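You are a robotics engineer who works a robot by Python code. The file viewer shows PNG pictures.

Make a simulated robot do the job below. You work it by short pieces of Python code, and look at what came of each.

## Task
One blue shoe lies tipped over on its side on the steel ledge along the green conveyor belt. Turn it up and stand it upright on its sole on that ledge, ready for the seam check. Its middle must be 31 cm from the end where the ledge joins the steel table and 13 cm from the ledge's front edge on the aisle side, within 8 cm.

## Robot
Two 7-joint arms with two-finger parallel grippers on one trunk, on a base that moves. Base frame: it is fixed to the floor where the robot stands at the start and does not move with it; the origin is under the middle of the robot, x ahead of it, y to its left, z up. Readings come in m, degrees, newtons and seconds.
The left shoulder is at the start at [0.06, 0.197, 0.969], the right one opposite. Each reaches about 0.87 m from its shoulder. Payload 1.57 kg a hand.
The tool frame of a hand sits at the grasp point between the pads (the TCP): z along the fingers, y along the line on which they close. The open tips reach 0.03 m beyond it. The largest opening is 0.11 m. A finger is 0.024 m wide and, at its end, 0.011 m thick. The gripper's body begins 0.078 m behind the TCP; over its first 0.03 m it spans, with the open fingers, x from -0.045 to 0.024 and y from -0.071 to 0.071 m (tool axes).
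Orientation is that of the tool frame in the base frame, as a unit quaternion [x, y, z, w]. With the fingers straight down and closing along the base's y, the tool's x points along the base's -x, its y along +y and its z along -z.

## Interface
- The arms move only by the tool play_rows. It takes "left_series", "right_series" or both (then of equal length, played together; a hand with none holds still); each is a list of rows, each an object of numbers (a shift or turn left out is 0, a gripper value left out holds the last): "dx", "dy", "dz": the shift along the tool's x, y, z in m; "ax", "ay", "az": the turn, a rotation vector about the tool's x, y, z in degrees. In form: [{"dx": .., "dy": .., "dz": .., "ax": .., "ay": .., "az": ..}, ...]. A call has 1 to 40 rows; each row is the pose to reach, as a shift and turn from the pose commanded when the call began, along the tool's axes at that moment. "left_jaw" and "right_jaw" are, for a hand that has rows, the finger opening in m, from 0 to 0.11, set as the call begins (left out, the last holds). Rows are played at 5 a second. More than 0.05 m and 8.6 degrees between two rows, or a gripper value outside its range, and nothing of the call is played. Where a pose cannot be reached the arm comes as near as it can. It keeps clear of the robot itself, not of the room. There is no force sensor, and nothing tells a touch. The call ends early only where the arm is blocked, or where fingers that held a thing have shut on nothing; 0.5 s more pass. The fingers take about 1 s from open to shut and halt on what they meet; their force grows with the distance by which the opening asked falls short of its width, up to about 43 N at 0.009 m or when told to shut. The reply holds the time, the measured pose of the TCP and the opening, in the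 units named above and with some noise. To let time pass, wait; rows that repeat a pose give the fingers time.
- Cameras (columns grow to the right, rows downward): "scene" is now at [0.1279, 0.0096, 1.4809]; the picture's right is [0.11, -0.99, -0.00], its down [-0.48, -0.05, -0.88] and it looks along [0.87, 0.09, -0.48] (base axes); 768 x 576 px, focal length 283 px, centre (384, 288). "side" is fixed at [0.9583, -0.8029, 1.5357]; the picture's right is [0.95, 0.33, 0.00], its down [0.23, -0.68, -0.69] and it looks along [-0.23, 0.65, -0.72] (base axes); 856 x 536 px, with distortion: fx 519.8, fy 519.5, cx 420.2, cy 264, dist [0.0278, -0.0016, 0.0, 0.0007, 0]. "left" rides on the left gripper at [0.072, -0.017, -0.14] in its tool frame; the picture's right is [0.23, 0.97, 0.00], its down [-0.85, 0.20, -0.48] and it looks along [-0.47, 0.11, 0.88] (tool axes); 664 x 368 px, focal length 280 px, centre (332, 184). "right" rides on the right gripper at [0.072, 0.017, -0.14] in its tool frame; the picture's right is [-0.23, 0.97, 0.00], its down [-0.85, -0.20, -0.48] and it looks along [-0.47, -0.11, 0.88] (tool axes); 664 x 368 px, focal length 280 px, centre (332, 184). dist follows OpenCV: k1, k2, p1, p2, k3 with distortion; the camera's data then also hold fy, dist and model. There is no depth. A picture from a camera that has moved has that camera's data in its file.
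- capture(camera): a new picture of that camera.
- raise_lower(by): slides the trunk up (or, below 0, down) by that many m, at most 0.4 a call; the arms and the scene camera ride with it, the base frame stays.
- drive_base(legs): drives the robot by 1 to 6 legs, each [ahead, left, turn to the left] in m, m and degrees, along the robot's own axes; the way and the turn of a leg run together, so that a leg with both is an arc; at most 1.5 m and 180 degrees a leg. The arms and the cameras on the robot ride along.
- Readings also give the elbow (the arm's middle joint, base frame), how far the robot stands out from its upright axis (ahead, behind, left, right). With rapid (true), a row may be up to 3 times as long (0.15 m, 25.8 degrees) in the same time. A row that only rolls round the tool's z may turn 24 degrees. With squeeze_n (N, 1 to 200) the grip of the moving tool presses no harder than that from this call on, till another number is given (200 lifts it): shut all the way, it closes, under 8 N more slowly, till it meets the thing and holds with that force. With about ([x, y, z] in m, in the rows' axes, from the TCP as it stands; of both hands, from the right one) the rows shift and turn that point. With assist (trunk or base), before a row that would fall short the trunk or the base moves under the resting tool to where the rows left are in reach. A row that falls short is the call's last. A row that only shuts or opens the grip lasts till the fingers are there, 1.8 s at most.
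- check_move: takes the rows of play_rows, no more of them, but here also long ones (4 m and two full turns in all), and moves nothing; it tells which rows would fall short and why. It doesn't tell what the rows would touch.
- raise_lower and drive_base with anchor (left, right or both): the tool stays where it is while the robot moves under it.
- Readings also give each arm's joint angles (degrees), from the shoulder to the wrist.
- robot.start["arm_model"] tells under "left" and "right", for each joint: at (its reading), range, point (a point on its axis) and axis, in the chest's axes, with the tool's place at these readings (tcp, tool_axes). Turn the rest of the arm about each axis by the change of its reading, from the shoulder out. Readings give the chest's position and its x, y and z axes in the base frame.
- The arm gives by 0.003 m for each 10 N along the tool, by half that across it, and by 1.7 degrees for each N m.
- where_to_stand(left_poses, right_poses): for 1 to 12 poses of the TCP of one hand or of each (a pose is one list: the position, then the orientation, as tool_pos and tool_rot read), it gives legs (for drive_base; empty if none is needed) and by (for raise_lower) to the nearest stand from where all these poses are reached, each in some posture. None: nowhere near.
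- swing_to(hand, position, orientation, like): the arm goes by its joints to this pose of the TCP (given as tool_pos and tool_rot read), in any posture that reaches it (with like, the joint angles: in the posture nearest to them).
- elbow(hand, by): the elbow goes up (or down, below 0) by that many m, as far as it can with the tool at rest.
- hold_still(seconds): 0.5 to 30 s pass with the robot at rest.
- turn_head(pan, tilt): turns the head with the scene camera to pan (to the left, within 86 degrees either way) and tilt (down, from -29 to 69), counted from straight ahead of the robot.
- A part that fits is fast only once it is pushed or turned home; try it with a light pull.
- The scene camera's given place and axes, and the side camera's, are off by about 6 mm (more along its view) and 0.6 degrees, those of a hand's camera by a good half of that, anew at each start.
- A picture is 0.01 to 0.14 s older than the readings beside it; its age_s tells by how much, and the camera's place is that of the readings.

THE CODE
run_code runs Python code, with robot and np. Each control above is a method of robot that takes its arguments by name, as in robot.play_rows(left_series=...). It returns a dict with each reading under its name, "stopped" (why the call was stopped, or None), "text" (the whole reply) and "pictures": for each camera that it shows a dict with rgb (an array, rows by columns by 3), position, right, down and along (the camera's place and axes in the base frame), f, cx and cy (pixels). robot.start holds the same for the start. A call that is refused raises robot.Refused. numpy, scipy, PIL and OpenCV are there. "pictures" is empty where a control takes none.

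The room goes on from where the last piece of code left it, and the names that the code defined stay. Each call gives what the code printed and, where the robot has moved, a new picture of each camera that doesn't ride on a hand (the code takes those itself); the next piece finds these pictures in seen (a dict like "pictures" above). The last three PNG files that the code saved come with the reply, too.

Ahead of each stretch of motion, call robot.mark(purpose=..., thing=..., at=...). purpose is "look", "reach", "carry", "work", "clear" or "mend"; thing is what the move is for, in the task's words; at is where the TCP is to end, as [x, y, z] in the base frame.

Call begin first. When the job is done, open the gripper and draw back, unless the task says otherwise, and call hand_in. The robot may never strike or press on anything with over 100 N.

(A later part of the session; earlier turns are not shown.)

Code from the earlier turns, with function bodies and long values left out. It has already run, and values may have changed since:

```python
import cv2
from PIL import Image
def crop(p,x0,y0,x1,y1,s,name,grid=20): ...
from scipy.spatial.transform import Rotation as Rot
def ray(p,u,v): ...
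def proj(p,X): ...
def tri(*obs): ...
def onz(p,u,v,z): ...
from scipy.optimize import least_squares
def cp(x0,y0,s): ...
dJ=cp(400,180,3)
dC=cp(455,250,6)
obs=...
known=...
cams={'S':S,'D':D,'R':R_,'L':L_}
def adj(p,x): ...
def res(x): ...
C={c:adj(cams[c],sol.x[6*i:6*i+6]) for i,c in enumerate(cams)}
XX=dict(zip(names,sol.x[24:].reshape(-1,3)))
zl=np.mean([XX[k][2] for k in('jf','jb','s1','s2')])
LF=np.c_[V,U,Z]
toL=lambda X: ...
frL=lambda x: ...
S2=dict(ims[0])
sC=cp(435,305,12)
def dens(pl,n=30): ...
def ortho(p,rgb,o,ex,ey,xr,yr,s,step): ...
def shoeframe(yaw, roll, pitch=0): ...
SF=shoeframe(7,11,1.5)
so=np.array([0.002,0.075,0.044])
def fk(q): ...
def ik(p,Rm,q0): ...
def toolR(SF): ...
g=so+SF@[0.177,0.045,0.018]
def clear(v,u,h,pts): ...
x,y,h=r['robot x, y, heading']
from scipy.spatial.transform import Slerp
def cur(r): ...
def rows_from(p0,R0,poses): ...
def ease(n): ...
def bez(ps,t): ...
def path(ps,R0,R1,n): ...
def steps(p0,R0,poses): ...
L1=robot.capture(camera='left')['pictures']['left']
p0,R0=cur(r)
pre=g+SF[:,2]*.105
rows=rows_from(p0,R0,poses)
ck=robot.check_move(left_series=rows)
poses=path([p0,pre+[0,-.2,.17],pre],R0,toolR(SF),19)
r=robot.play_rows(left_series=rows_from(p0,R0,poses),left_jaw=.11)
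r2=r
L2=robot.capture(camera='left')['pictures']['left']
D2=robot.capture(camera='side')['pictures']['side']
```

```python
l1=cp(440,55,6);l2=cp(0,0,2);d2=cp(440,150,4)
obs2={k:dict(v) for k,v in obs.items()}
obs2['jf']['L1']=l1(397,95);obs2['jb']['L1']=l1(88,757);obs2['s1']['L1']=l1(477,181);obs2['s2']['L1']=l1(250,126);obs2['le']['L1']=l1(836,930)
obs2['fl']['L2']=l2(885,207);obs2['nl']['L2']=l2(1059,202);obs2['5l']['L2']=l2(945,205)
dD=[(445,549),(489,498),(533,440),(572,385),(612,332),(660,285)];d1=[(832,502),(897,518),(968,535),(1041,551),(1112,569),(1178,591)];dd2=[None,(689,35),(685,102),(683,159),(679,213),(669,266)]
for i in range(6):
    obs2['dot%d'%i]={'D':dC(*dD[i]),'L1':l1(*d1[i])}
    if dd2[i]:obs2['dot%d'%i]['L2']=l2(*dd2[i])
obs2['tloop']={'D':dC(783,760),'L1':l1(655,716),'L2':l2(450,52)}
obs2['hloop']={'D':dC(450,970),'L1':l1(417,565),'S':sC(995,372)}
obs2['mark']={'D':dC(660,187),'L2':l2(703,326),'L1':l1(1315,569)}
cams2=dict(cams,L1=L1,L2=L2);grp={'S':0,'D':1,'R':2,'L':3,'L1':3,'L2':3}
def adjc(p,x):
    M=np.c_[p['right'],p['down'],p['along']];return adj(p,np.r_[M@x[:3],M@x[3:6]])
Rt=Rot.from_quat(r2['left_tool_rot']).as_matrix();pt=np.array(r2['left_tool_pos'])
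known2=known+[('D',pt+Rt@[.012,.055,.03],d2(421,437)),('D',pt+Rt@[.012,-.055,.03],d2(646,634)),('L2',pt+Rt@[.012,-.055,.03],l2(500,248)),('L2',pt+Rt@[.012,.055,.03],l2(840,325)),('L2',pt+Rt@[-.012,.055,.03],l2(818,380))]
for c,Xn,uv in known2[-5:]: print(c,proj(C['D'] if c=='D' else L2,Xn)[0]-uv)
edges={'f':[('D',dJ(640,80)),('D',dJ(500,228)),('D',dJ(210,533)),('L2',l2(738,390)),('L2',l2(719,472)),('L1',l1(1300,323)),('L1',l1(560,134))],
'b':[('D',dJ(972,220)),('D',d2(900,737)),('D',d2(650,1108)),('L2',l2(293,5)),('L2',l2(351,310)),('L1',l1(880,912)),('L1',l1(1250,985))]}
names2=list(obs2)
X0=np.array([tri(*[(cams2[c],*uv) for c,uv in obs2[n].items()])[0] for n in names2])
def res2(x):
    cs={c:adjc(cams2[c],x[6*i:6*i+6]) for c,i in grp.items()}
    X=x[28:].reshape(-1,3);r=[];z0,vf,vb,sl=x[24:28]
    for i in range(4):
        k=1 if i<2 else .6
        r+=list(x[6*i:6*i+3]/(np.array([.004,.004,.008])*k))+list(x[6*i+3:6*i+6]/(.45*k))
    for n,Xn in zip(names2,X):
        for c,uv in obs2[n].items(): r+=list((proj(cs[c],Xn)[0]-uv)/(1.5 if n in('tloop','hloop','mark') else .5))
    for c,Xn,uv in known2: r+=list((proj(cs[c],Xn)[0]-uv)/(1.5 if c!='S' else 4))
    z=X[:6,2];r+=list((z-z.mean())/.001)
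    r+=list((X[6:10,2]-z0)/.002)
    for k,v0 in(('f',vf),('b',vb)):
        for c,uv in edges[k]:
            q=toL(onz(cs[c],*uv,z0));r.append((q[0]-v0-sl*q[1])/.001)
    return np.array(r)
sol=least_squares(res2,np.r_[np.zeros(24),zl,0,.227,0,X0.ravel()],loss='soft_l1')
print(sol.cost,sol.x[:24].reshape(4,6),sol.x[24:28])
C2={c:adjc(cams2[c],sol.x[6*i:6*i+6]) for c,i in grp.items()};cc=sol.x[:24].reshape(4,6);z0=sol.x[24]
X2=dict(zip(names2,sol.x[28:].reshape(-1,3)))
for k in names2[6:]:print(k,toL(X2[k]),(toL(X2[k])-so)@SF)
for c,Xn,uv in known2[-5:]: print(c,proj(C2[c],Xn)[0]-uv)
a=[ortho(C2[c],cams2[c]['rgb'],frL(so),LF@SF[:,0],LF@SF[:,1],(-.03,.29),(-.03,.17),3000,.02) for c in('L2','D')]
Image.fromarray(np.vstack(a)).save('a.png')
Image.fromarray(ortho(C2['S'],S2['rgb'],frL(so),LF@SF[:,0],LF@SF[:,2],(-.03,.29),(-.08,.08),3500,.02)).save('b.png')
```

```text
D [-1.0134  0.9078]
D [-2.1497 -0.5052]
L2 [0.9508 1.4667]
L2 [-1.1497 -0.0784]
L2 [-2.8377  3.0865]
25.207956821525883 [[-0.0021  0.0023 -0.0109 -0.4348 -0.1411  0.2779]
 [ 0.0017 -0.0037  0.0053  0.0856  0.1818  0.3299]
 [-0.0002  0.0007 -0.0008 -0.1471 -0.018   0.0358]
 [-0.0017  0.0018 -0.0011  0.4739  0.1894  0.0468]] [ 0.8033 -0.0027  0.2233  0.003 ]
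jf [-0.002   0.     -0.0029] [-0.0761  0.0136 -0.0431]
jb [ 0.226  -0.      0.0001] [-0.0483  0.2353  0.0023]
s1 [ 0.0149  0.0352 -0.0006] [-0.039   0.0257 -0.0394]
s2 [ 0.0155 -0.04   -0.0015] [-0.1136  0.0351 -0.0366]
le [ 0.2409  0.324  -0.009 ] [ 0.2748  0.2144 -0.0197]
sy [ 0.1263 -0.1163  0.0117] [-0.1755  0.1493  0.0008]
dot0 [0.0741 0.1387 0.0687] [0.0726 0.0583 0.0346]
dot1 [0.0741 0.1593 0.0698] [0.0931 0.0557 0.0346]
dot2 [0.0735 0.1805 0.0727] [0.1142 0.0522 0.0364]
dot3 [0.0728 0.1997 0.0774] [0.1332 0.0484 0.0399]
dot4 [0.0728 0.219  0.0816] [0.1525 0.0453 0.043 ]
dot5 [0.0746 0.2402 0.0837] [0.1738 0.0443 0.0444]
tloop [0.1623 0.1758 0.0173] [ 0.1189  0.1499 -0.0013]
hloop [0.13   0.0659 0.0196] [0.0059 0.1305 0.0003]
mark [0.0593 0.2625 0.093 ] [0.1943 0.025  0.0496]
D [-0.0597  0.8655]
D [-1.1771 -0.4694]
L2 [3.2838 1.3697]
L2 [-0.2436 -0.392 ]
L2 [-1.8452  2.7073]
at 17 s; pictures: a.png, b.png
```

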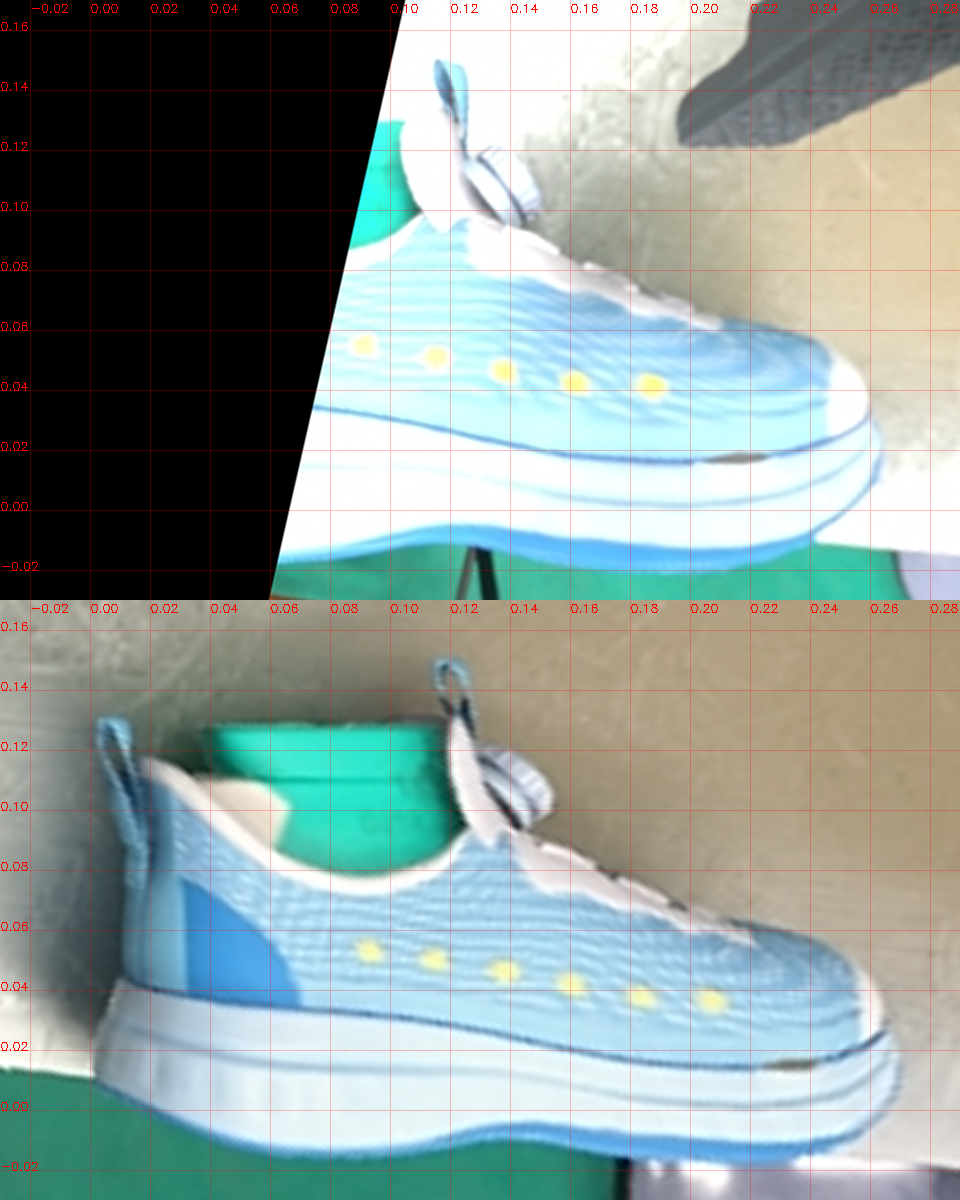

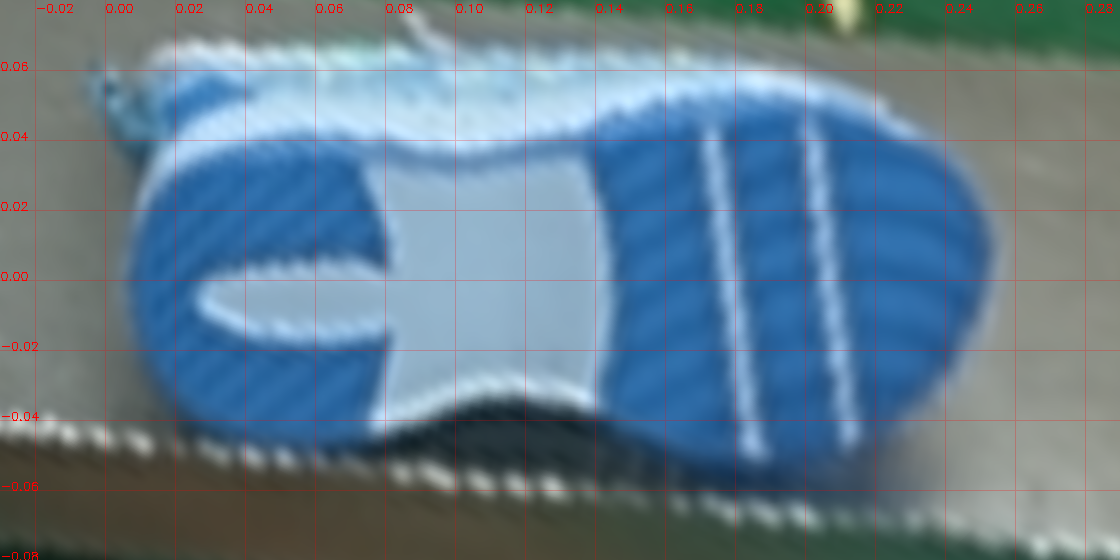

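```python
rimS2=[(130,155),(170,138),(230,135),(290,140),(350,162),(420,198),(470,240),(520,272),(580,303),(650,322),(730,338),(790,361),(850,398),(885,445)]
rs=[sC(*p) for p in dens(rimS2)]
for p in [(880,5),(858,50),(832,105),(816,160),(808,215),(797,270),(780,320),(755,362)]:
    b=min([tri((C2['S'],*q),(C2['L2'],*l2(*p))) for q in rs],key=lambda t:t[1][0]);print((toL(b[0])-so)@SF,b[1])
for p in [(230,450),(300,475),(350,476),(680,612),(760,638)]: print('low',(toL(onz(C2['S'],*sC(*p),z0+.001))-so)@SF)
gs=np.array([0.171,0.042,0.018]);g=so+SF@gs
p0,R0=pre,toolR(SF)
poses=path([p0,g+SF[:,2]*.06,g],R0,R0,6)
SFf=shoeframe(0,-64)
ck=robot.check_move(left_series=rows_from(p0,R0,poses+path([g,np.array([.1,.27,.12]),np.array([.145,.355,.07])],R0,toolR(SFf),14)));print(ck['text'])
```

```text
[ 0.0709 -0.0048  0.0409] [0.0001, 0.0001]
[ 0.0846 -0.0035  0.0377] [0.0001, 0.0001]
[ 0.1032 -0.0016  0.0348] [0.0001, 0.0001]
[ 0.1226 -0.0017  0.0374] [0.0, 0.0]
[ 0.1419 -0.0038  0.0441] [0.0001, 0.0001]
[ 0.1624 -0.0049  0.0509] [0.0002, 0.0002]
[ 0.1835 -0.0045  0.0526] [0.0, 0.0]
[ 0.2063 -0.0015  0.0481] [0.0001, 0.0001]
low [ 0.1893 -0.0068 -0.0511]
low [ 0.1673 -0.0057 -0.0503]
low [ 0.1547  0.0023 -0.0484]
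low [ 0.0547 -0.0006 -0.0463]
low [ 0.0328  0.0016 -0.0453]
every row is in reach
at 17 s; pictures: scene, side
```

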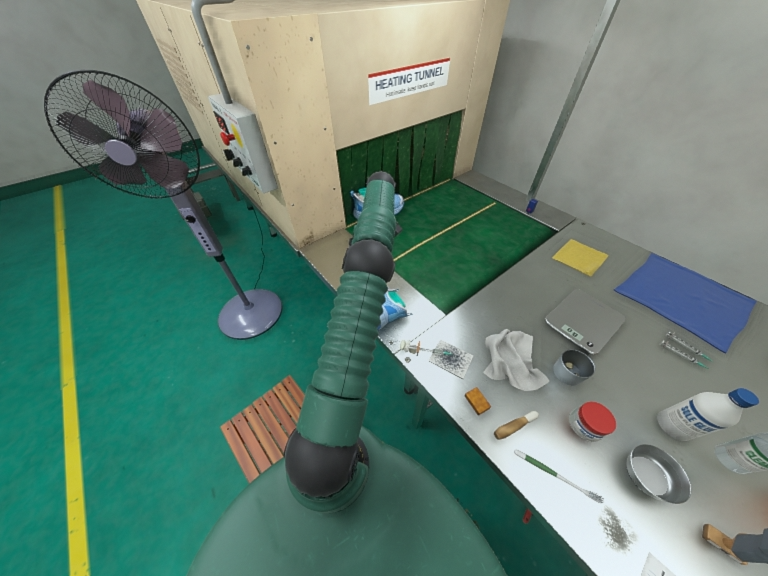

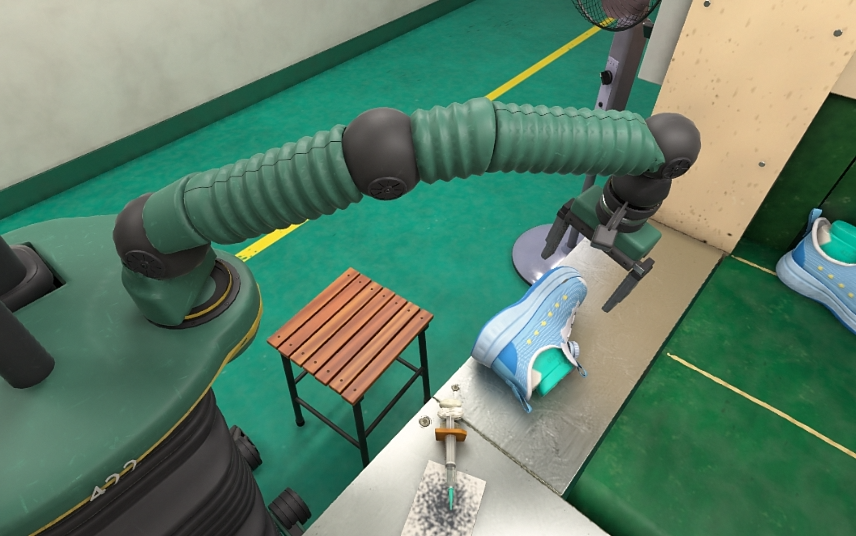

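```python
gs=np.array([0.171,0.041,0.016]);g=so+SF@gs
poses=path([p0,g+SF[:,2]*.06,g],R0,R0,7)
robot.mark(purpose='reach',thing='blue shoe',at=[float(x) for x in frL(g)])
r=robot.play_rows(left_series=rows_from(p0,R0,poses));print(r['stopped'],cur(r),g)
L3=robot.capture(camera='left')['pictures']['left']
def handcam(p): return adjc(p,cc[3])
def show(p,name,pts=None,cam=None,s=2):
    im=cv2.resize(p['rgb'],None,fx=s,fy=s,interpolation=cv2.INTER_CUBIC).copy()
    if pts is not None:
        for u,v in proj(cam,pts): cv2.circle(im,(int((u+.5)*s),int((v+.5)*s)),3,(255,0,0),-1)
    Image.fromarray(im).save(name)
feat=['dot%d'%i for i in range(6)]+['mark','tloop','hloop'];FX=np.array([X2[k] for k in feat])
show(L3,'a.png',FX,handcam(L3))
if not r['stopped'] and np.linalg.norm(cur(r)[0]-g)<.004:
    r=robot.play_rows(left_series=[{}],left_jaw=0.0);print(r['text'],cur(r))
r4=r;L4=robot.capture(camera='left')['pictures']['left'];show(L4,'b.png',FX,handcam(L4))
D4=robot.capture(camera='side')['pictures']['side'];crop(D4,440,190,680,430,4,'c.png')
```

```text
None (array([0.0649, 0.2376, 0.056 ]), array([[-0.1263, -0.9747, -0.1847],
       [-0.9918,  0.1202,  0.0436],
       [-0.0203,  0.1887, -0.9818]])) [0.0658 0.2392 0.0564]
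t: 20.0
left_tool_pos: [0.9955, -0.1992, 0.8604]
left_tool_rot: [-0.502, 0.86, 0.086, -0.035]
left_width: 0.0861
left_joint angles: [35.1, 60.6, -20.9, 59.6, 9.5, 67.1, 32.9]
left_elbow: [0.7751, -0.3735, 1.2103]
right_tool_pos: [0.6185, -0.9743, 1.1841]
right_tool_rot: [0.2, 0.98, -0.001, -0.001]
right_width: 0.11
right_joint angles: [6.3, -4.8, -2.2, 96.4, -0.2, 88.4, -8.5]
right_elbow: [0.3528, -0.8146, 1.4012]
left joints allow a turn about the tool's z of: [230.0, -150.0]
trunk travel left (down, up): [-0.584, 0.406]
robot x, y, heading: [0.3664, -0.6018, -22.7]
stands out: [0.522, 0.323, 0.661, 0.314]
chest position: [0.3677, -0.6015, 1.0879]
chest axes: [[0.9203, -0.3911, -0.0015], [0.3911, 0.9203, -0.0018], [0.002, 0.0011, 1.0]]
head pan, tilt: [51.9, 47.9] (array([0.0654, 0.2401, 0.0562]), array([[-0.1267, -0.9758, -0.1783],
       [-0.9916,  0.1199,  0.0487],
       [-0.0261,  0.183 , -0.9828]]))
at 20 s; pictures: scene, side, a.png, b.png, c.png
```

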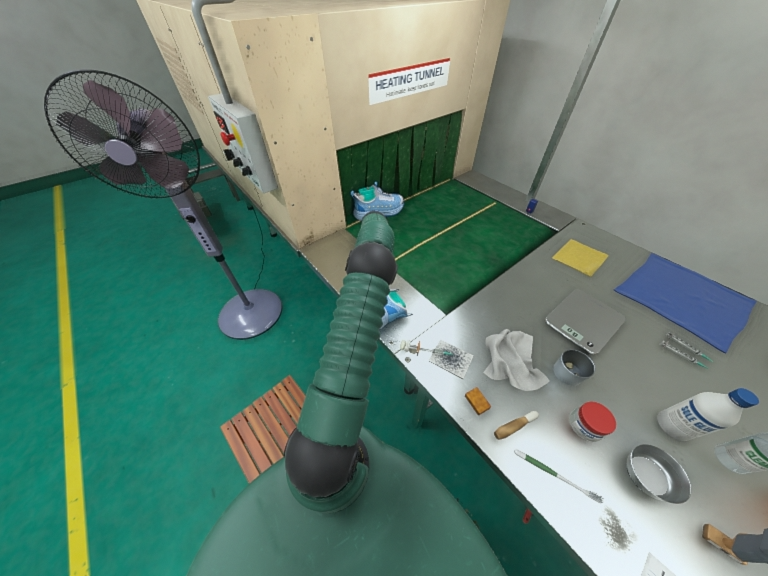

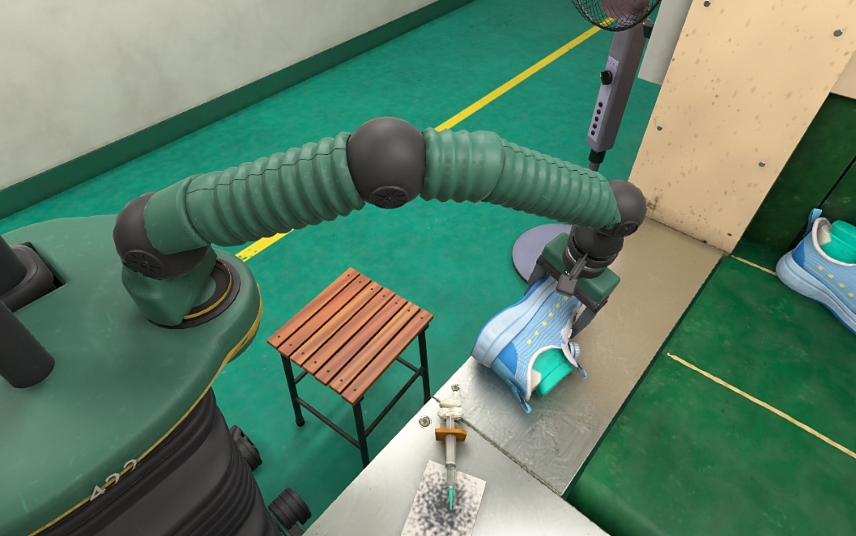

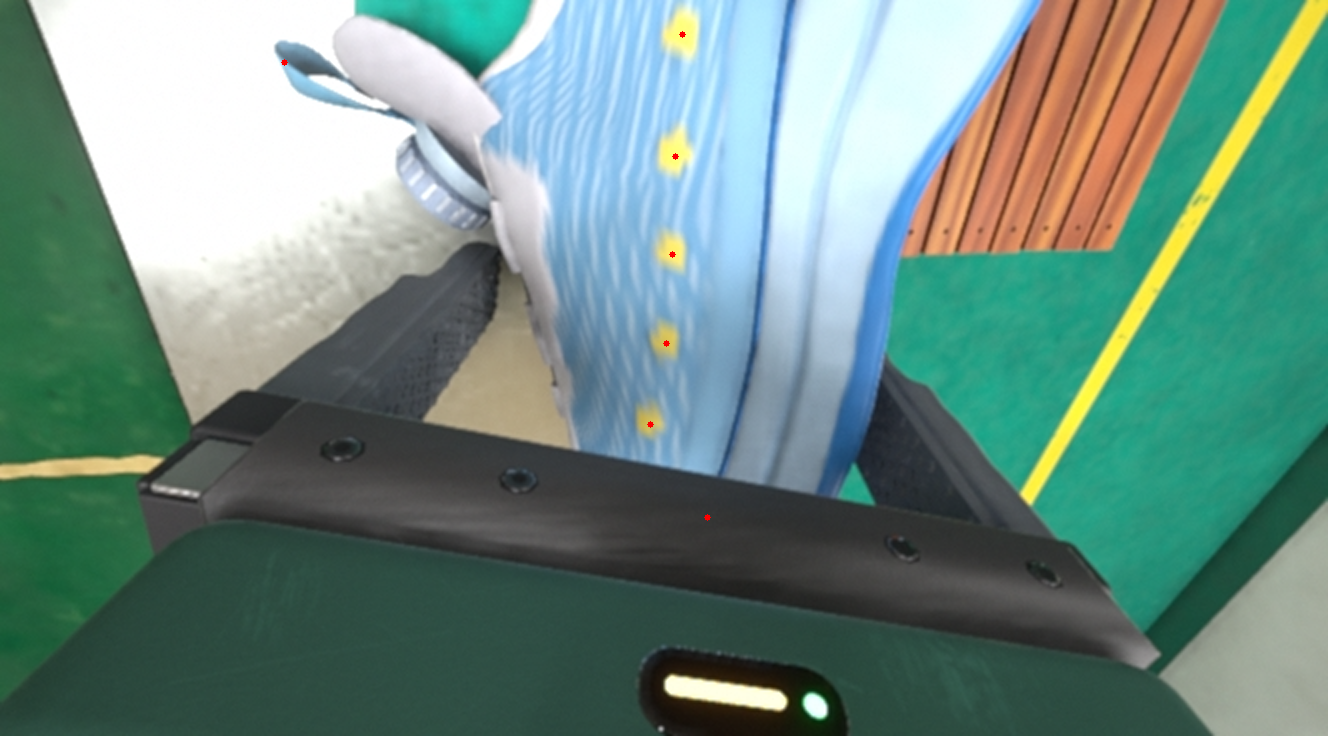

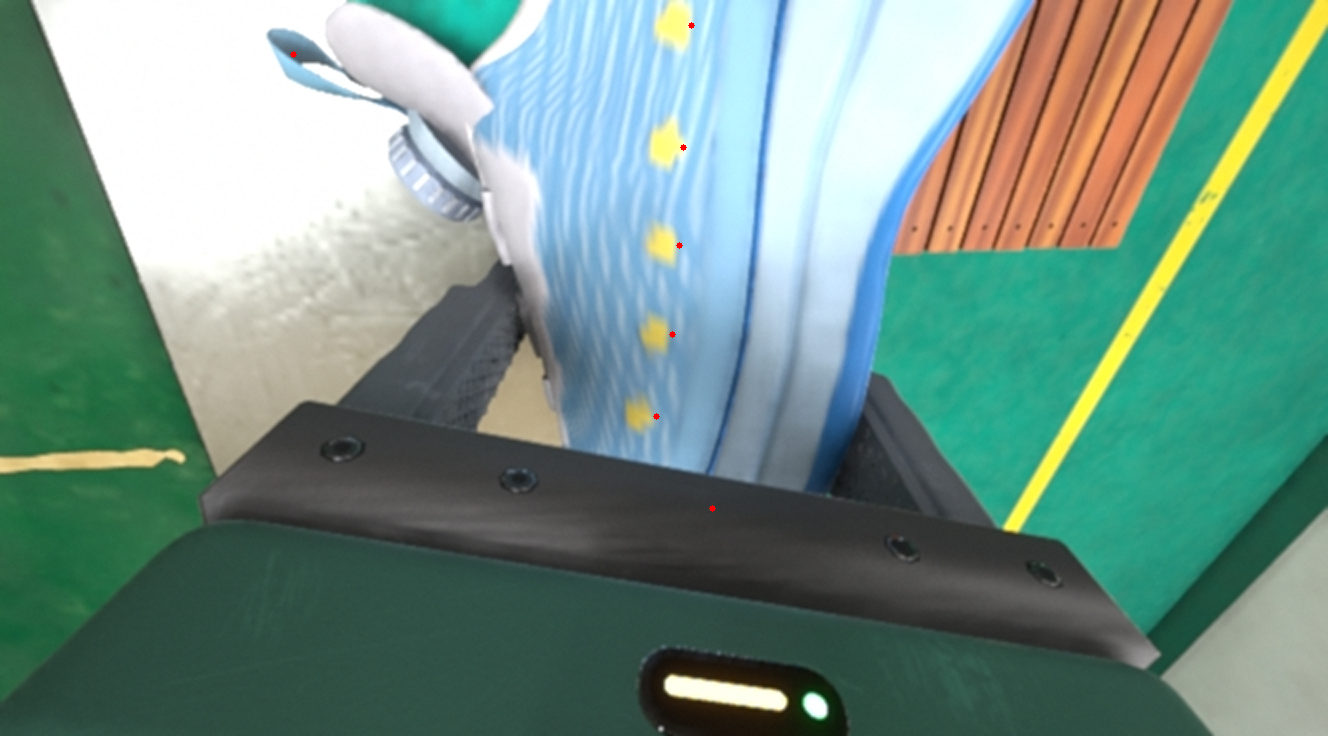

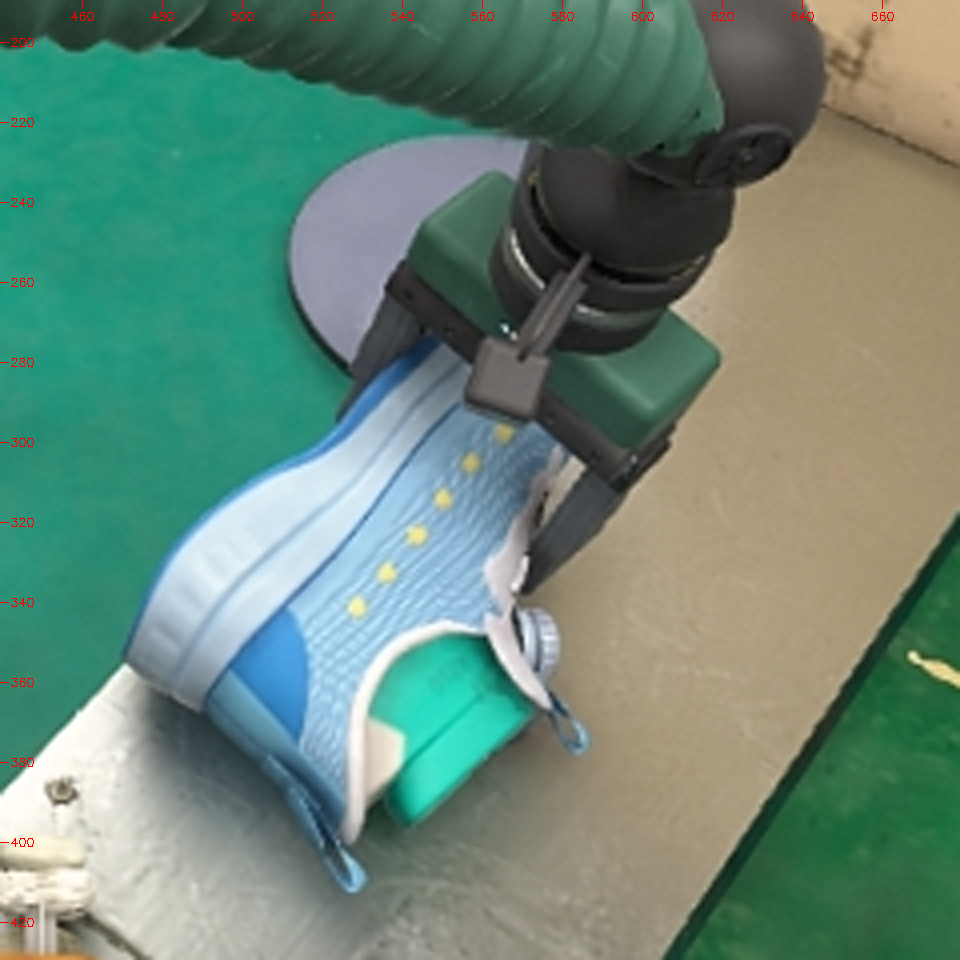

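```python
FS=(toL(FX)-so)@SF
gs=np.array([0.171,0.038,0.016]);E=np.array([0.128,-0.004,-0.05])
E0=g+SF@(E-gs);E1=np.array([.179,.31,.014]);print(E0)
pp=path([E0,E0+[.01,0,.045],E1+[-.01,-.01,.03],E1],SF,SFf,17)
poses=[(e+M@(gs-E),toolR(M)) for e,M in pp];print(steps(g,toolR(SF),poses))
rows=rows_from(g,toolR(SF),poses);ck=robot.check_move(left_series=rows);print(ck['text'])
assert 'every row' in ck['text']
robot.mark(purpose='carry',thing='blue shoe',at=[float(x) for x in frL(poses[-1][0]-[0,0,.014])])
r=robot.play_rows(left_series=rows);print(r['text'],cur(r),poses[-1]);cmd=poses[-1]
r5=r;L5=robot.capture(camera='left')['pictures']['left'];D5=robot.capture(camera='side')['pictures']['side']
def shoe_from_tool(r):
    p,Rm=cur(r);M=-Rm;return p-M@gs,M
o5,M5=shoe_from_tool(r);F5=frL(o5+FS@M5.T)
show(L5,'a.png',F5,handcam(L5));crop(D5,480,170,680,370,5,'b.png');print(proj(C2['D'],F5))
```

```text
[ 0.0073  0.2046 -0.0015]
Traceback (most recent call last):
  File "code19", line 5, in <module>
    pp=path([E0,E0+[.01,0,.045],E1+[-.01,-.01,.03],E1],SF,SFf,17)
  File "code14", line 18, in path
    sl=Slerp([0,1],Rot.from_matrix([R0,R1]));return [(bez(ps,t),sl(min(t,1)).as_matrix()) for t in ease(n)]
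                   ~~~~~~~~~~~~~~~^^^^^^^^^
ValueError: Non-positive determinant (left-handed or null coordinate frame) in rotation matrix 0: [[ 0.1218  0.9749  0.1863]
 [ 0.9922 -0.1147 -0.0488]
 [ 0.0262 -0.1907  0.9813]].
at 20 s; pictures: none, as the robot has not moved
```

```python
pp=path([E0,E0+[.01,0,.045],E1+[-.01,-.01,.03],E1],-SF,-SFf,17)
poses=[(e-M@(gs-E),M) for e,M in pp];print(steps(g,toolR(SF),poses))
rows=rows_from(g,toolR(SF),poses);ck=robot.check_move(left_series=rows);print(ck['text'])
assert 'every row' in ck['text']
robot.mark(purpose='carry',thing='blue shoe',at=[float(x) for x in frL(poses[-1][0]-[0,0,.014])])
r=robot.play_rows(left_series=rows);print(r['text'],cur(r),poses[-1]);cmd=poses[-1]
r5=r;L5=robot.capture(camera='left')['pictures']['left'];D5=robot.capture(camera='side')['pictures']['side']
def shoe_from_tool(r):
    p,Rm=cur(r);M=-Rm;return p-M@gs,M
o5,M5=shoe_from_tool(r);F5=frL(o5+FS@M5.T)
show(L5,'a.png',F5,handcam(L5));crop(D5,520,170,720,370,5,'b.png');print(proj(C2['D'],F5))
```

```text
(np.float64(0.016463182143199948), np.float64(5.891206676850098))
every row is in reach
t: 24.0
left_tool_pos: [1.103, -0.1197, 0.898]
left_tool_rot: [-0.471, 0.702, -0.443, 0.299]
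left_width: 0.0002
left_joint angles: [79.3, 72.3, 23.4, 57.0, 58.3, 47.4, -24.8]
left_elbow: [0.6792, -0.1972, 1.1506]
right_tool_pos: [0.6155, -0.9733, 1.1835]
right_tool_rot: [0.2, 0.98, 0.0, 0.0]
right_width: 0.11
right_joint angles: [6.3, -4.6, -2.1, 96.4, -0.2, 88.2, -8.4]
right_elbow: [0.3514, -0.8121, 1.4011]
left joints allow a turn about the tool's z of: [190.0, -200.0]
trunk travel left (down, up): [-0.584, 0.406]
robot x, y, heading: [0.3699, -0.6032, -22.8]
stands out: [0.522, 0.323, 0.783, 0.315]
chest position: [0.3639, -0.6015, 1.0876]
chest axes: [[0.9204, -0.3909, 0.0014], [0.3909, 0.9204, -0.0005], [-0.0011, 0.001, 1.0]]
head pan, tilt: [51.9, 47.9]
stopped in row 17 (left hand): the held thing left the tool; the commanded pose is now the measured one (array([0.1347, 0.3545, 0.0938]), array([[ 0.0021, -0.4289,  0.9034],
       [-1.    ,  0.0014,  0.0029],
       [-0.0025, -0.9034, -0.4289]])) (array([0.1381, 0.353 , 0.0807]), array([[ 0.    , -0.4384,  0.8988],
       [-1.    , -0.    ,  0.    ],
       [ 0.    , -0.8988, -0.4384]]))
[[604.6014 292.7865]
 [609.7505 285.8211]
 [613.7128 278.3604]
 [616.103  271.1346]
 [618.9195 263.9941]
 [623.7806 256.6633]
 [619.6026 252.9186]
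 [678.4436 268.2412]
 [633.289  319.5838]]
at 24 s; pictures: scene, side, a.png, b.png
```

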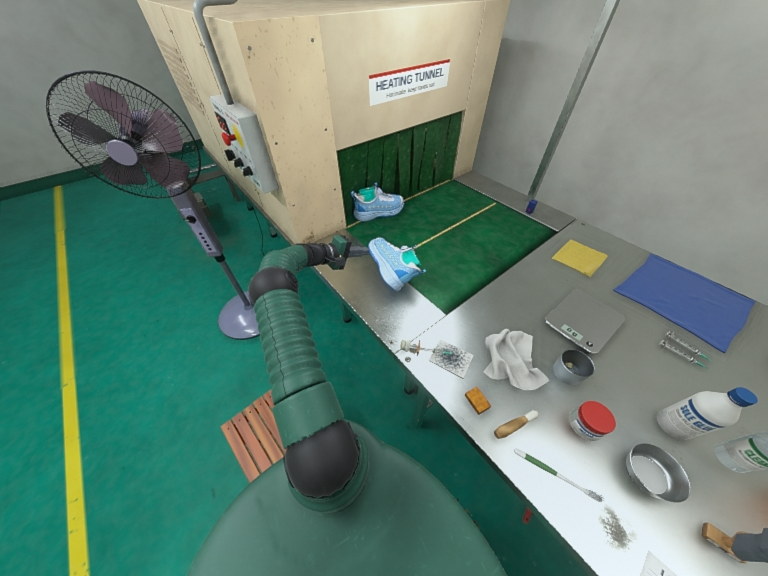

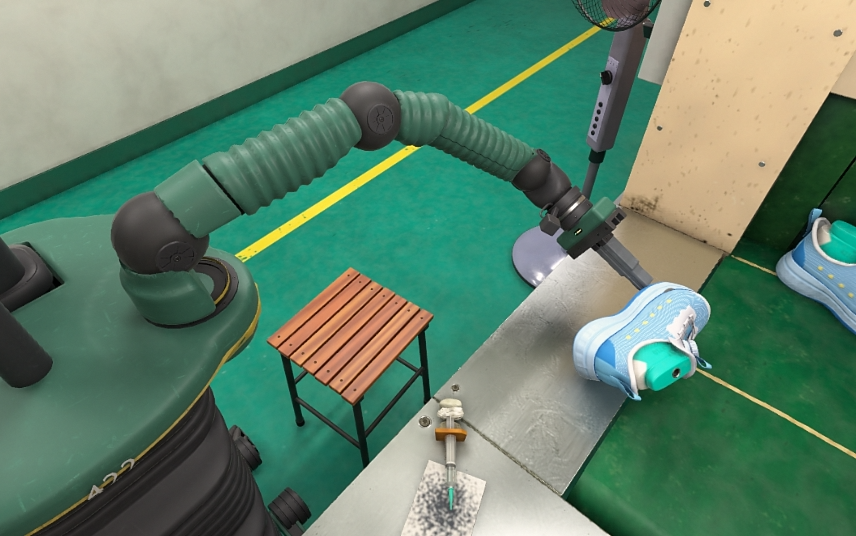

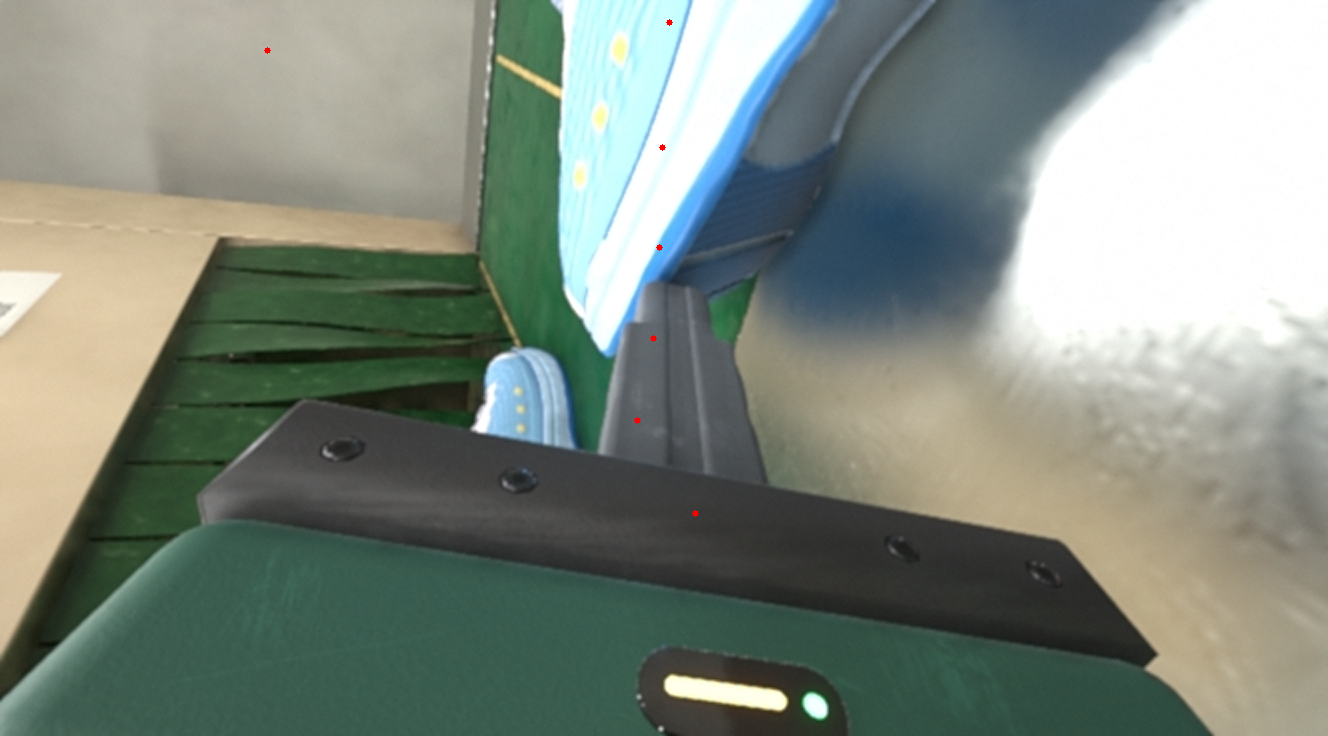

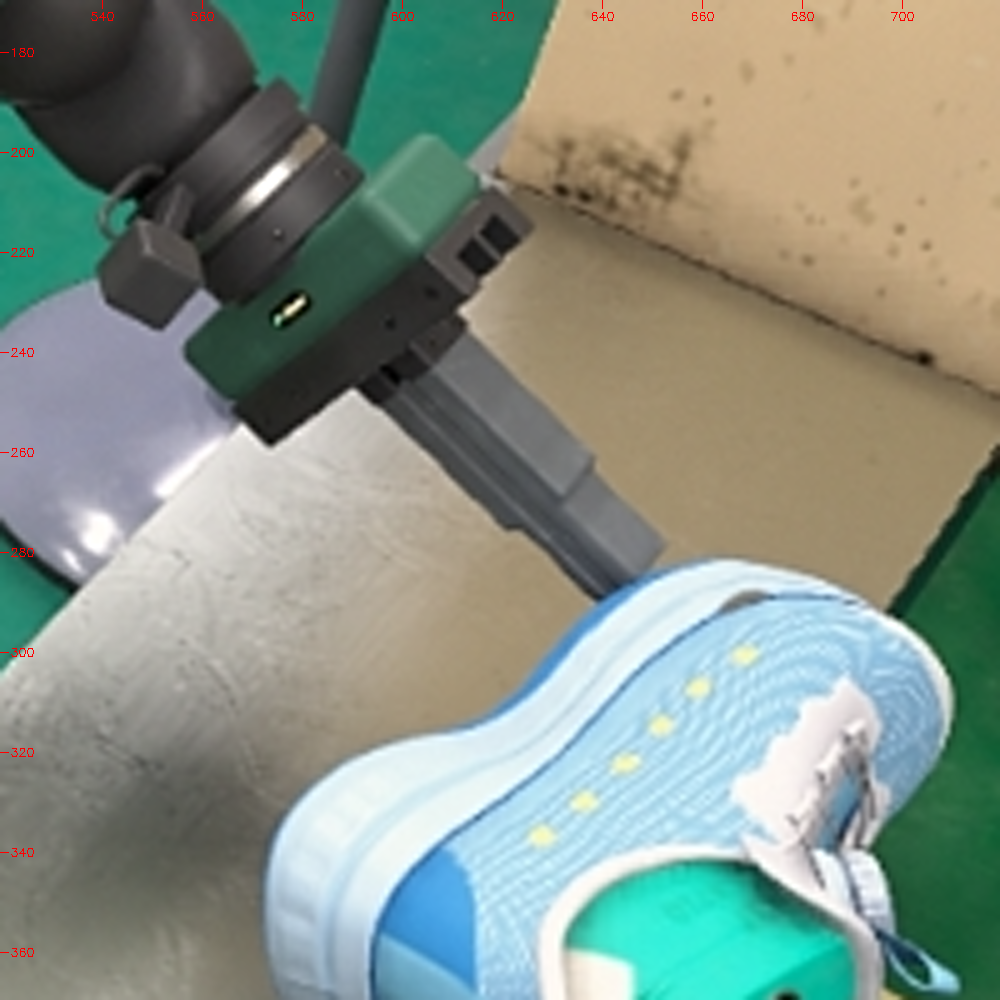

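```python
r=robot.capture(camera='left');L6=r['pictures']['left'];D6=robot.capture(camera='side')['pictures']['side'];S6=robot.capture(camera='scene')['pictures']['scene']
print(r['text'])
show(L6,'a.png');crop(D6,560,250,730,420,6,'b.png',10);crop(S6,320,220,440,305,10,'c.png',10)
```

```text
taken
at 24 s; pictures: a.png, b.png, c.png
```

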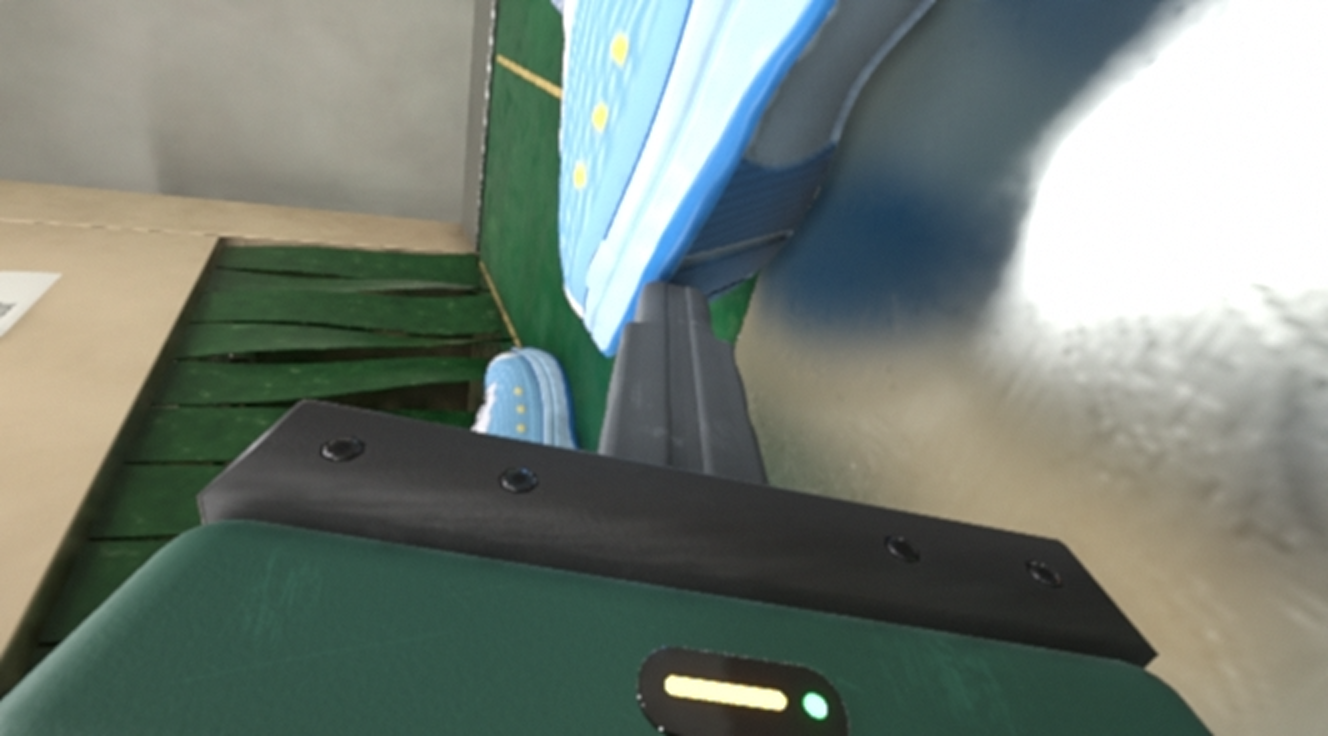

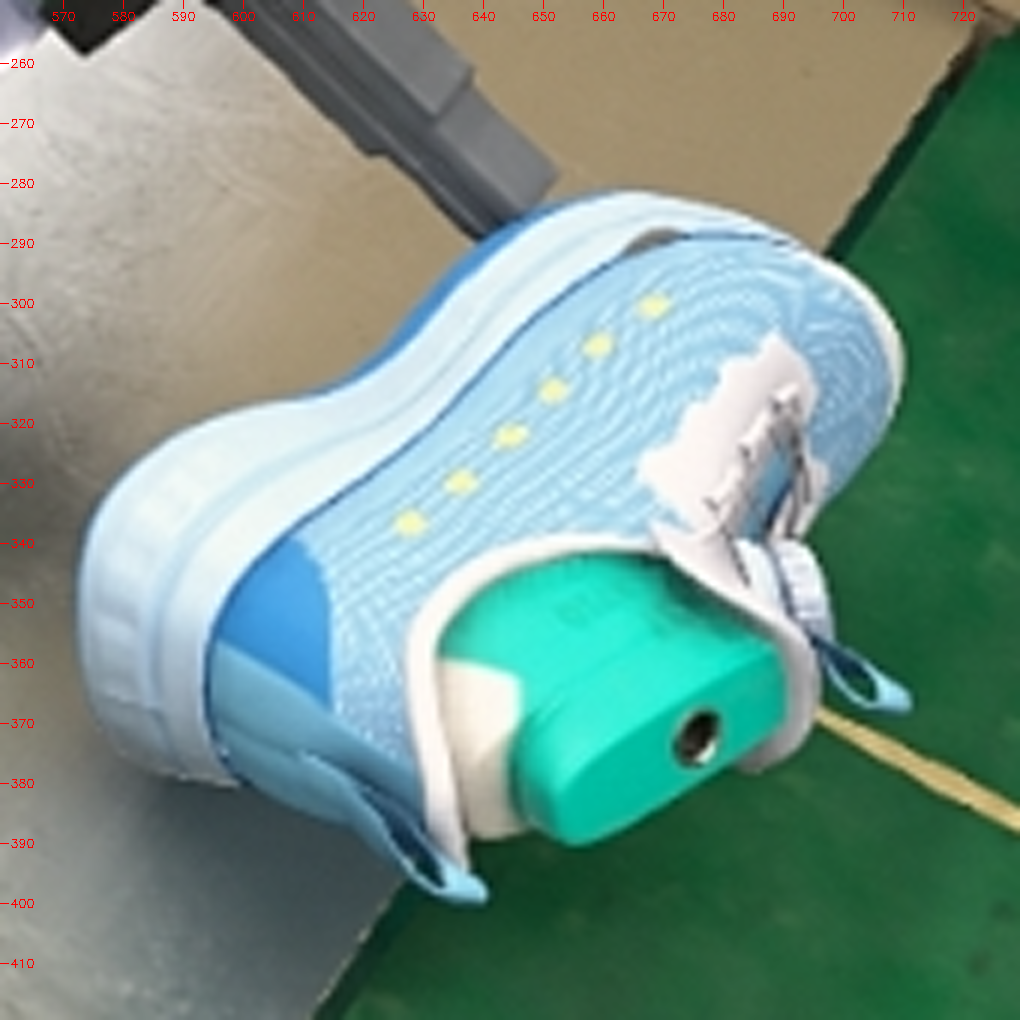

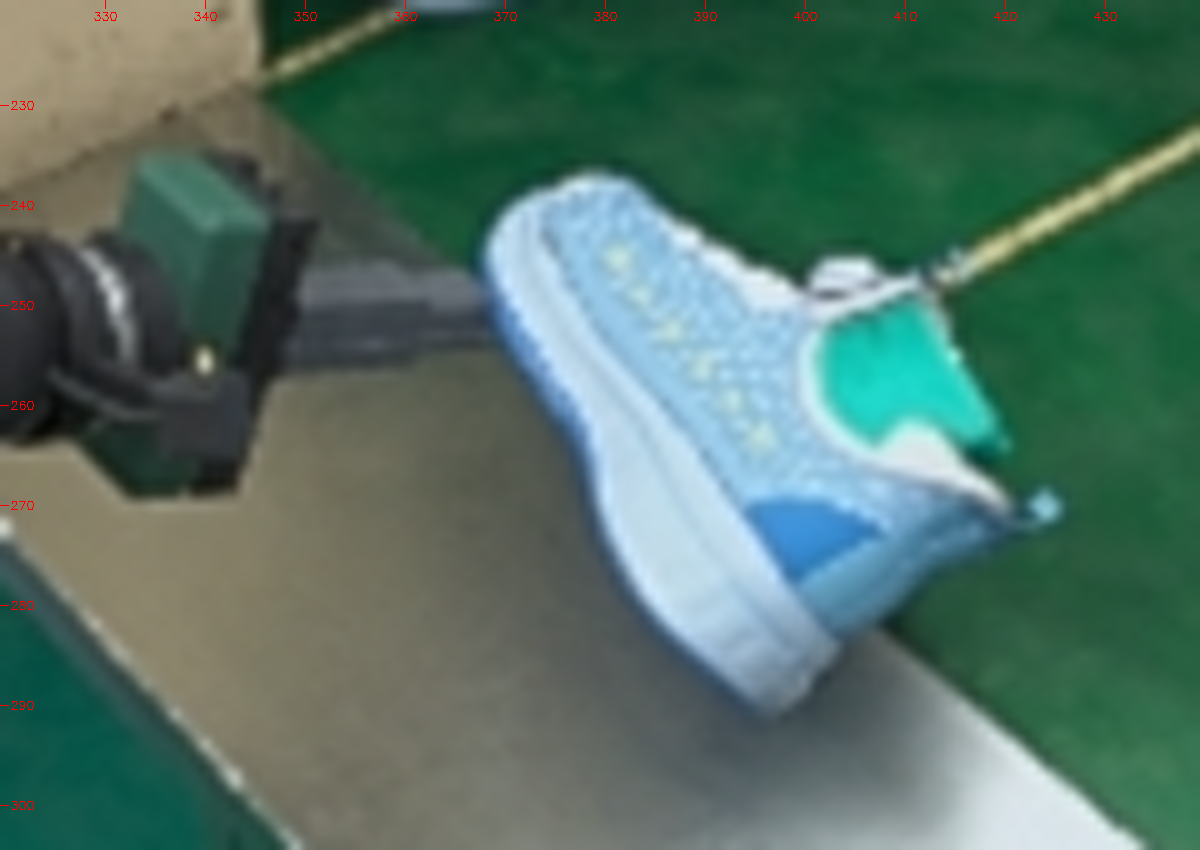

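```python
d6=cp(560,250,6);s6=cp(320,220,10)
FSd=dict(zip(feat,FS))
def fitshoe(ob,o0,M0):
    def f(x):
        M=Rot.from_rotvec(x[3:]).as_matrix()@M0;r=[]
        for cam,k,uv,sg in ob: r+=list((proj(cam,frL(o0+x[:3]+M@FSd[k]))[0]-uv)/sg)
        return np.array(r)
    s=least_squares(f,np.zeros(6),loss='soft_l1');return o0+s.x[:3],Rot.from_rotvec(s.x[3:]).as_matrix()@M0,s.fun
ob=[(C2['D'],k,d6(*uv),sg) for k,uv,sg in [('dot0',(410,523),.5),('dot1',(461,483),.5),('dot2',(510,436),.5),('dot3',(553,391),.5),('dot4',(598,346),.5),('dot5',(654,306),.5),('mark',(652,241),1),('tloop',(905,703),1.5),('hloop',(474,893),1.5)]]
ob+=[(handcam(L6),k,l2(*uv),1.) for k,uv in [('dot3',(620,49)),('dot4',(600,117)),('dot5',(580,176))]]
ob+=[(adjc(S6,cc[0]),k,s6(*uv),1.) for k,uv in [('dot0',(762,436)),('dot2',(702,366)),('dot3',(671,330)),('dot5',(618,259)),('hloop',(1050,505))]]
o6,M6,f=fitshoe(ob,o5,M5);print(o6,M6,f.round(1))
print('tilt',np.degrees(np.arccos(M6[2,1])),'yaw',np.degrees(np.arctan2(M6[0,0],M6[1,0])))
for k,q in {'heel far':[.05,-.003,-.046],'ball far':[.18,-.005,-.051],'heel near':[.055,-.004,.042],'ball near':[.18,-.005,.052],'com':[.118,.05,0]}.items(): print(k,o6+M6@q)
p,Rm=cur(r5)
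for x in(-.012,.012):
    for y in(-.011,.011): t=p+Rm@[x,y,.03];print('tip',t,(t-o6)@M6)
```

```text
[0.1331 0.1659 0.0356] [[ 0.3279  0.8156 -0.4768]
 [ 0.9442 -0.3004  0.1354]
 [ 0.0328  0.4945  0.8685]] [-0.2 -0.   0.5  0.5  0.7  0.9  0.   0.1 -0.5  0.1 -0.6  0.4 -1.3 -0.2
 -1.1  0.  -1.4 -0.5 -0.7  0.4 -0.5 -0.2 -0.2  0.5 -0.3 -0.  -0.2 -0.2
 -0.3  0.1 -0.2 -0.   0.1 -0.5]
tilt 60.36169643642984 yaw 19.150625477704274
heel far [ 0.169   0.2077 -0.0042]
ball far [ 0.2123  0.3304 -0.0053]
heel near [0.1278 0.2247 0.0719]
ball near [0.1632 0.3444 0.0842]
com [0.2126 0.2623 0.0642]
tip [0.1665 0.3665 0.0909] [ 0.2023 -0.0057  0.0593]
tip [0.1571 0.3666 0.0711] [ 0.1985 -0.0232  0.0466]
tip [0.1666 0.3425 0.0909] [0.1796 0.0016 0.056 ]
tip [0.1571 0.3426 0.071 ] [ 0.1759 -0.016   0.0432]
at 24 s; pictures: none, as the robot has not moved
```

```python
print(L5['position'],L6['position'])
p0,R0=cur(r5)
P1=np.array([0.169,0.2077,-0.002]);P2=np.array([0.2123,0.3304,-0.002]);ax=(P2-P1)/np.linalg.norm(P2-P1)
tl=np.array([.008,0,.03]);T0=p0+R0@tl
Pc=P1+ax*((T0-P1)@ax);rad=T0-Pc;r0=np.linalg.norm(rad);print(r0,np.degrees(np.arcsin(rad[2]/r0)))
ang=[1,3,6,9.5,13,17,21,25,29,33,37,41,43,44]
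inw=[.0008,.002,.003,.0035,.004,.0045,.005,.005,.005,.0045,.003,-.001,-.008,-.014]
stp=[1.5,4.5,8,11,13,14,14,14,13,12,11,10,10,10]
poses=[]
for a_,i_,s_ in zip(ang,inw,stp):
    T=Pc+Rot.from_rotvec(-ax*np.radians(a_)).apply(rad)*(r0-i_)/r0
    Rm=Rot.from_rotvec(ax*np.radians(s_)).as_matrix()@R0
    poses.append((T-Rm@tl,Rm));print(T,Rm[:,2],(poses[-1][0]+Rm@[0,.075,-.078])[2].round(3))
rows=rows_from(p0,R0,poses);ck=robot.check_move(left_series=rows);print(ck['text'])
assert 'every row' in ck['text'] and poses[-1][0][0]<p0[0] and poses[5][1][2,2]<R0[2,2]
robot.mark(purpose='mend',thing='blue shoe',at=[float(x) for x in frL(poses[-1][0])])
r=robot.play_rows(left_series=rows);print(r['text'],cur(r),poses[-1]);cmd=poses[-1]
r7=r;L7=robot.capture(camera='left')['pictures']['left'];D7=robot.capture(camera='side')['pictures']['side'];S7=robot.capture(camera='scene')['pictures']['scene']
show(L7,'a.png');crop(D7,540,230,730,420,5,'b.png',10);crop(S7,320,220,440,305,10,'c.png',10)
```

```text
[ 0.9666 -0.1416  0.9713] [ 0.9666 -0.1416  0.9713]
0.09842750273116216 57.443606122744654
[0.1609 0.3469 0.0794] [ 0.8925  0.0068 -0.451 ] 0.061
[0.1589 0.3476 0.0764] [ 0.8692  0.015  -0.4943] 0.065
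[0.1557 0.3487 0.0726] [ 0.8393  0.0256 -0.5431] 0.069
[0.1518 0.3501 0.0685] [ 0.8115  0.0354 -0.5833] 0.071
[0.1482 0.3514 0.0641] [ 0.7918  0.0423 -0.6093] 0.071
[0.1444 0.3527 0.0589] [ 0.7817  0.0459 -0.622 ] 0.068
[0.1409 0.3539 0.0535] [ 0.7817  0.0459 -0.622 ] 0.063
[0.1374 0.3552 0.0481] [ 0.7817  0.0459 -0.622 ] 0.058
[0.1343 0.3563 0.0425] [ 0.7918  0.0423 -0.6093] 0.05
[0.1311 0.3574 0.0369] [ 0.8017  0.0388 -0.5964] 0.042
[0.1275 0.3587 0.0313] [ 0.8115  0.0354 -0.5833] 0.034
[0.1219 0.3607 0.0261] [ 0.8209  0.032  -0.5701] 0.027
[0.1146 0.3632 0.0245] [ 0.8209  0.032  -0.5701] 0.025
[0.1087 0.3653 0.0241] [ 0.8209  0.032  -0.5701] 0.025
every row is in reach
t: 27.4
left_tool_pos: [1.0664, -0.0871, 0.8372]
left_tool_rot: [-0.482, 0.749, -0.364, 0.275]
left_width: 0.0002
left_joint angles: [79.3, 73.7, 17.4, 56.4, 52.4, 46.0, -24.6]
left_elbow: [0.6762, -0.1956, 1.1444]
right_tool_pos: [0.6192, -0.9741, 1.1847]
right_tool_rot: [0.2, 0.98, -0.001, -0.001]
right_width: 0.11
right_joint angles: [6.3, -4.6, -2.2, 96.3, -0.1, 88.4, -8.6]
right_elbow: [0.3514, -0.8121, 1.4011]
left joints allow a turn about the tool's z of: [190.0, -200.0]
trunk travel left (down, up): [-0.584, 0.406]
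robot x, y, heading: [0.3701, -0.6033, -22.8]
stands out: [0.473, 0.323, 0.791, 0.314]
chest position: [0.3667, -0.5997, 1.0892]
chest axes: [[0.9203, -0.3912, -0.0011], [0.3912, 0.9203, -0.0021], [0.0018, 0.0015, 1.0]]
head pan, tilt: [51.9, 47.9] (array([0.0885, 0.3707, 0.033 ]), array([[-0.0066, -0.5851,  0.8109],
       [-0.9981,  0.0533,  0.0303],
       [-0.061 , -0.8092, -0.5844]])) (array([0.0841, 0.3724, 0.0417]), array([[-0.0031, -0.571 ,  0.8209],
       [-0.9982,  0.0515,  0.032 ],
       [-0.0606, -0.8193, -0.5701]]))
at 27 s; pictures: scene, side, a.png, b.png, c.png
```

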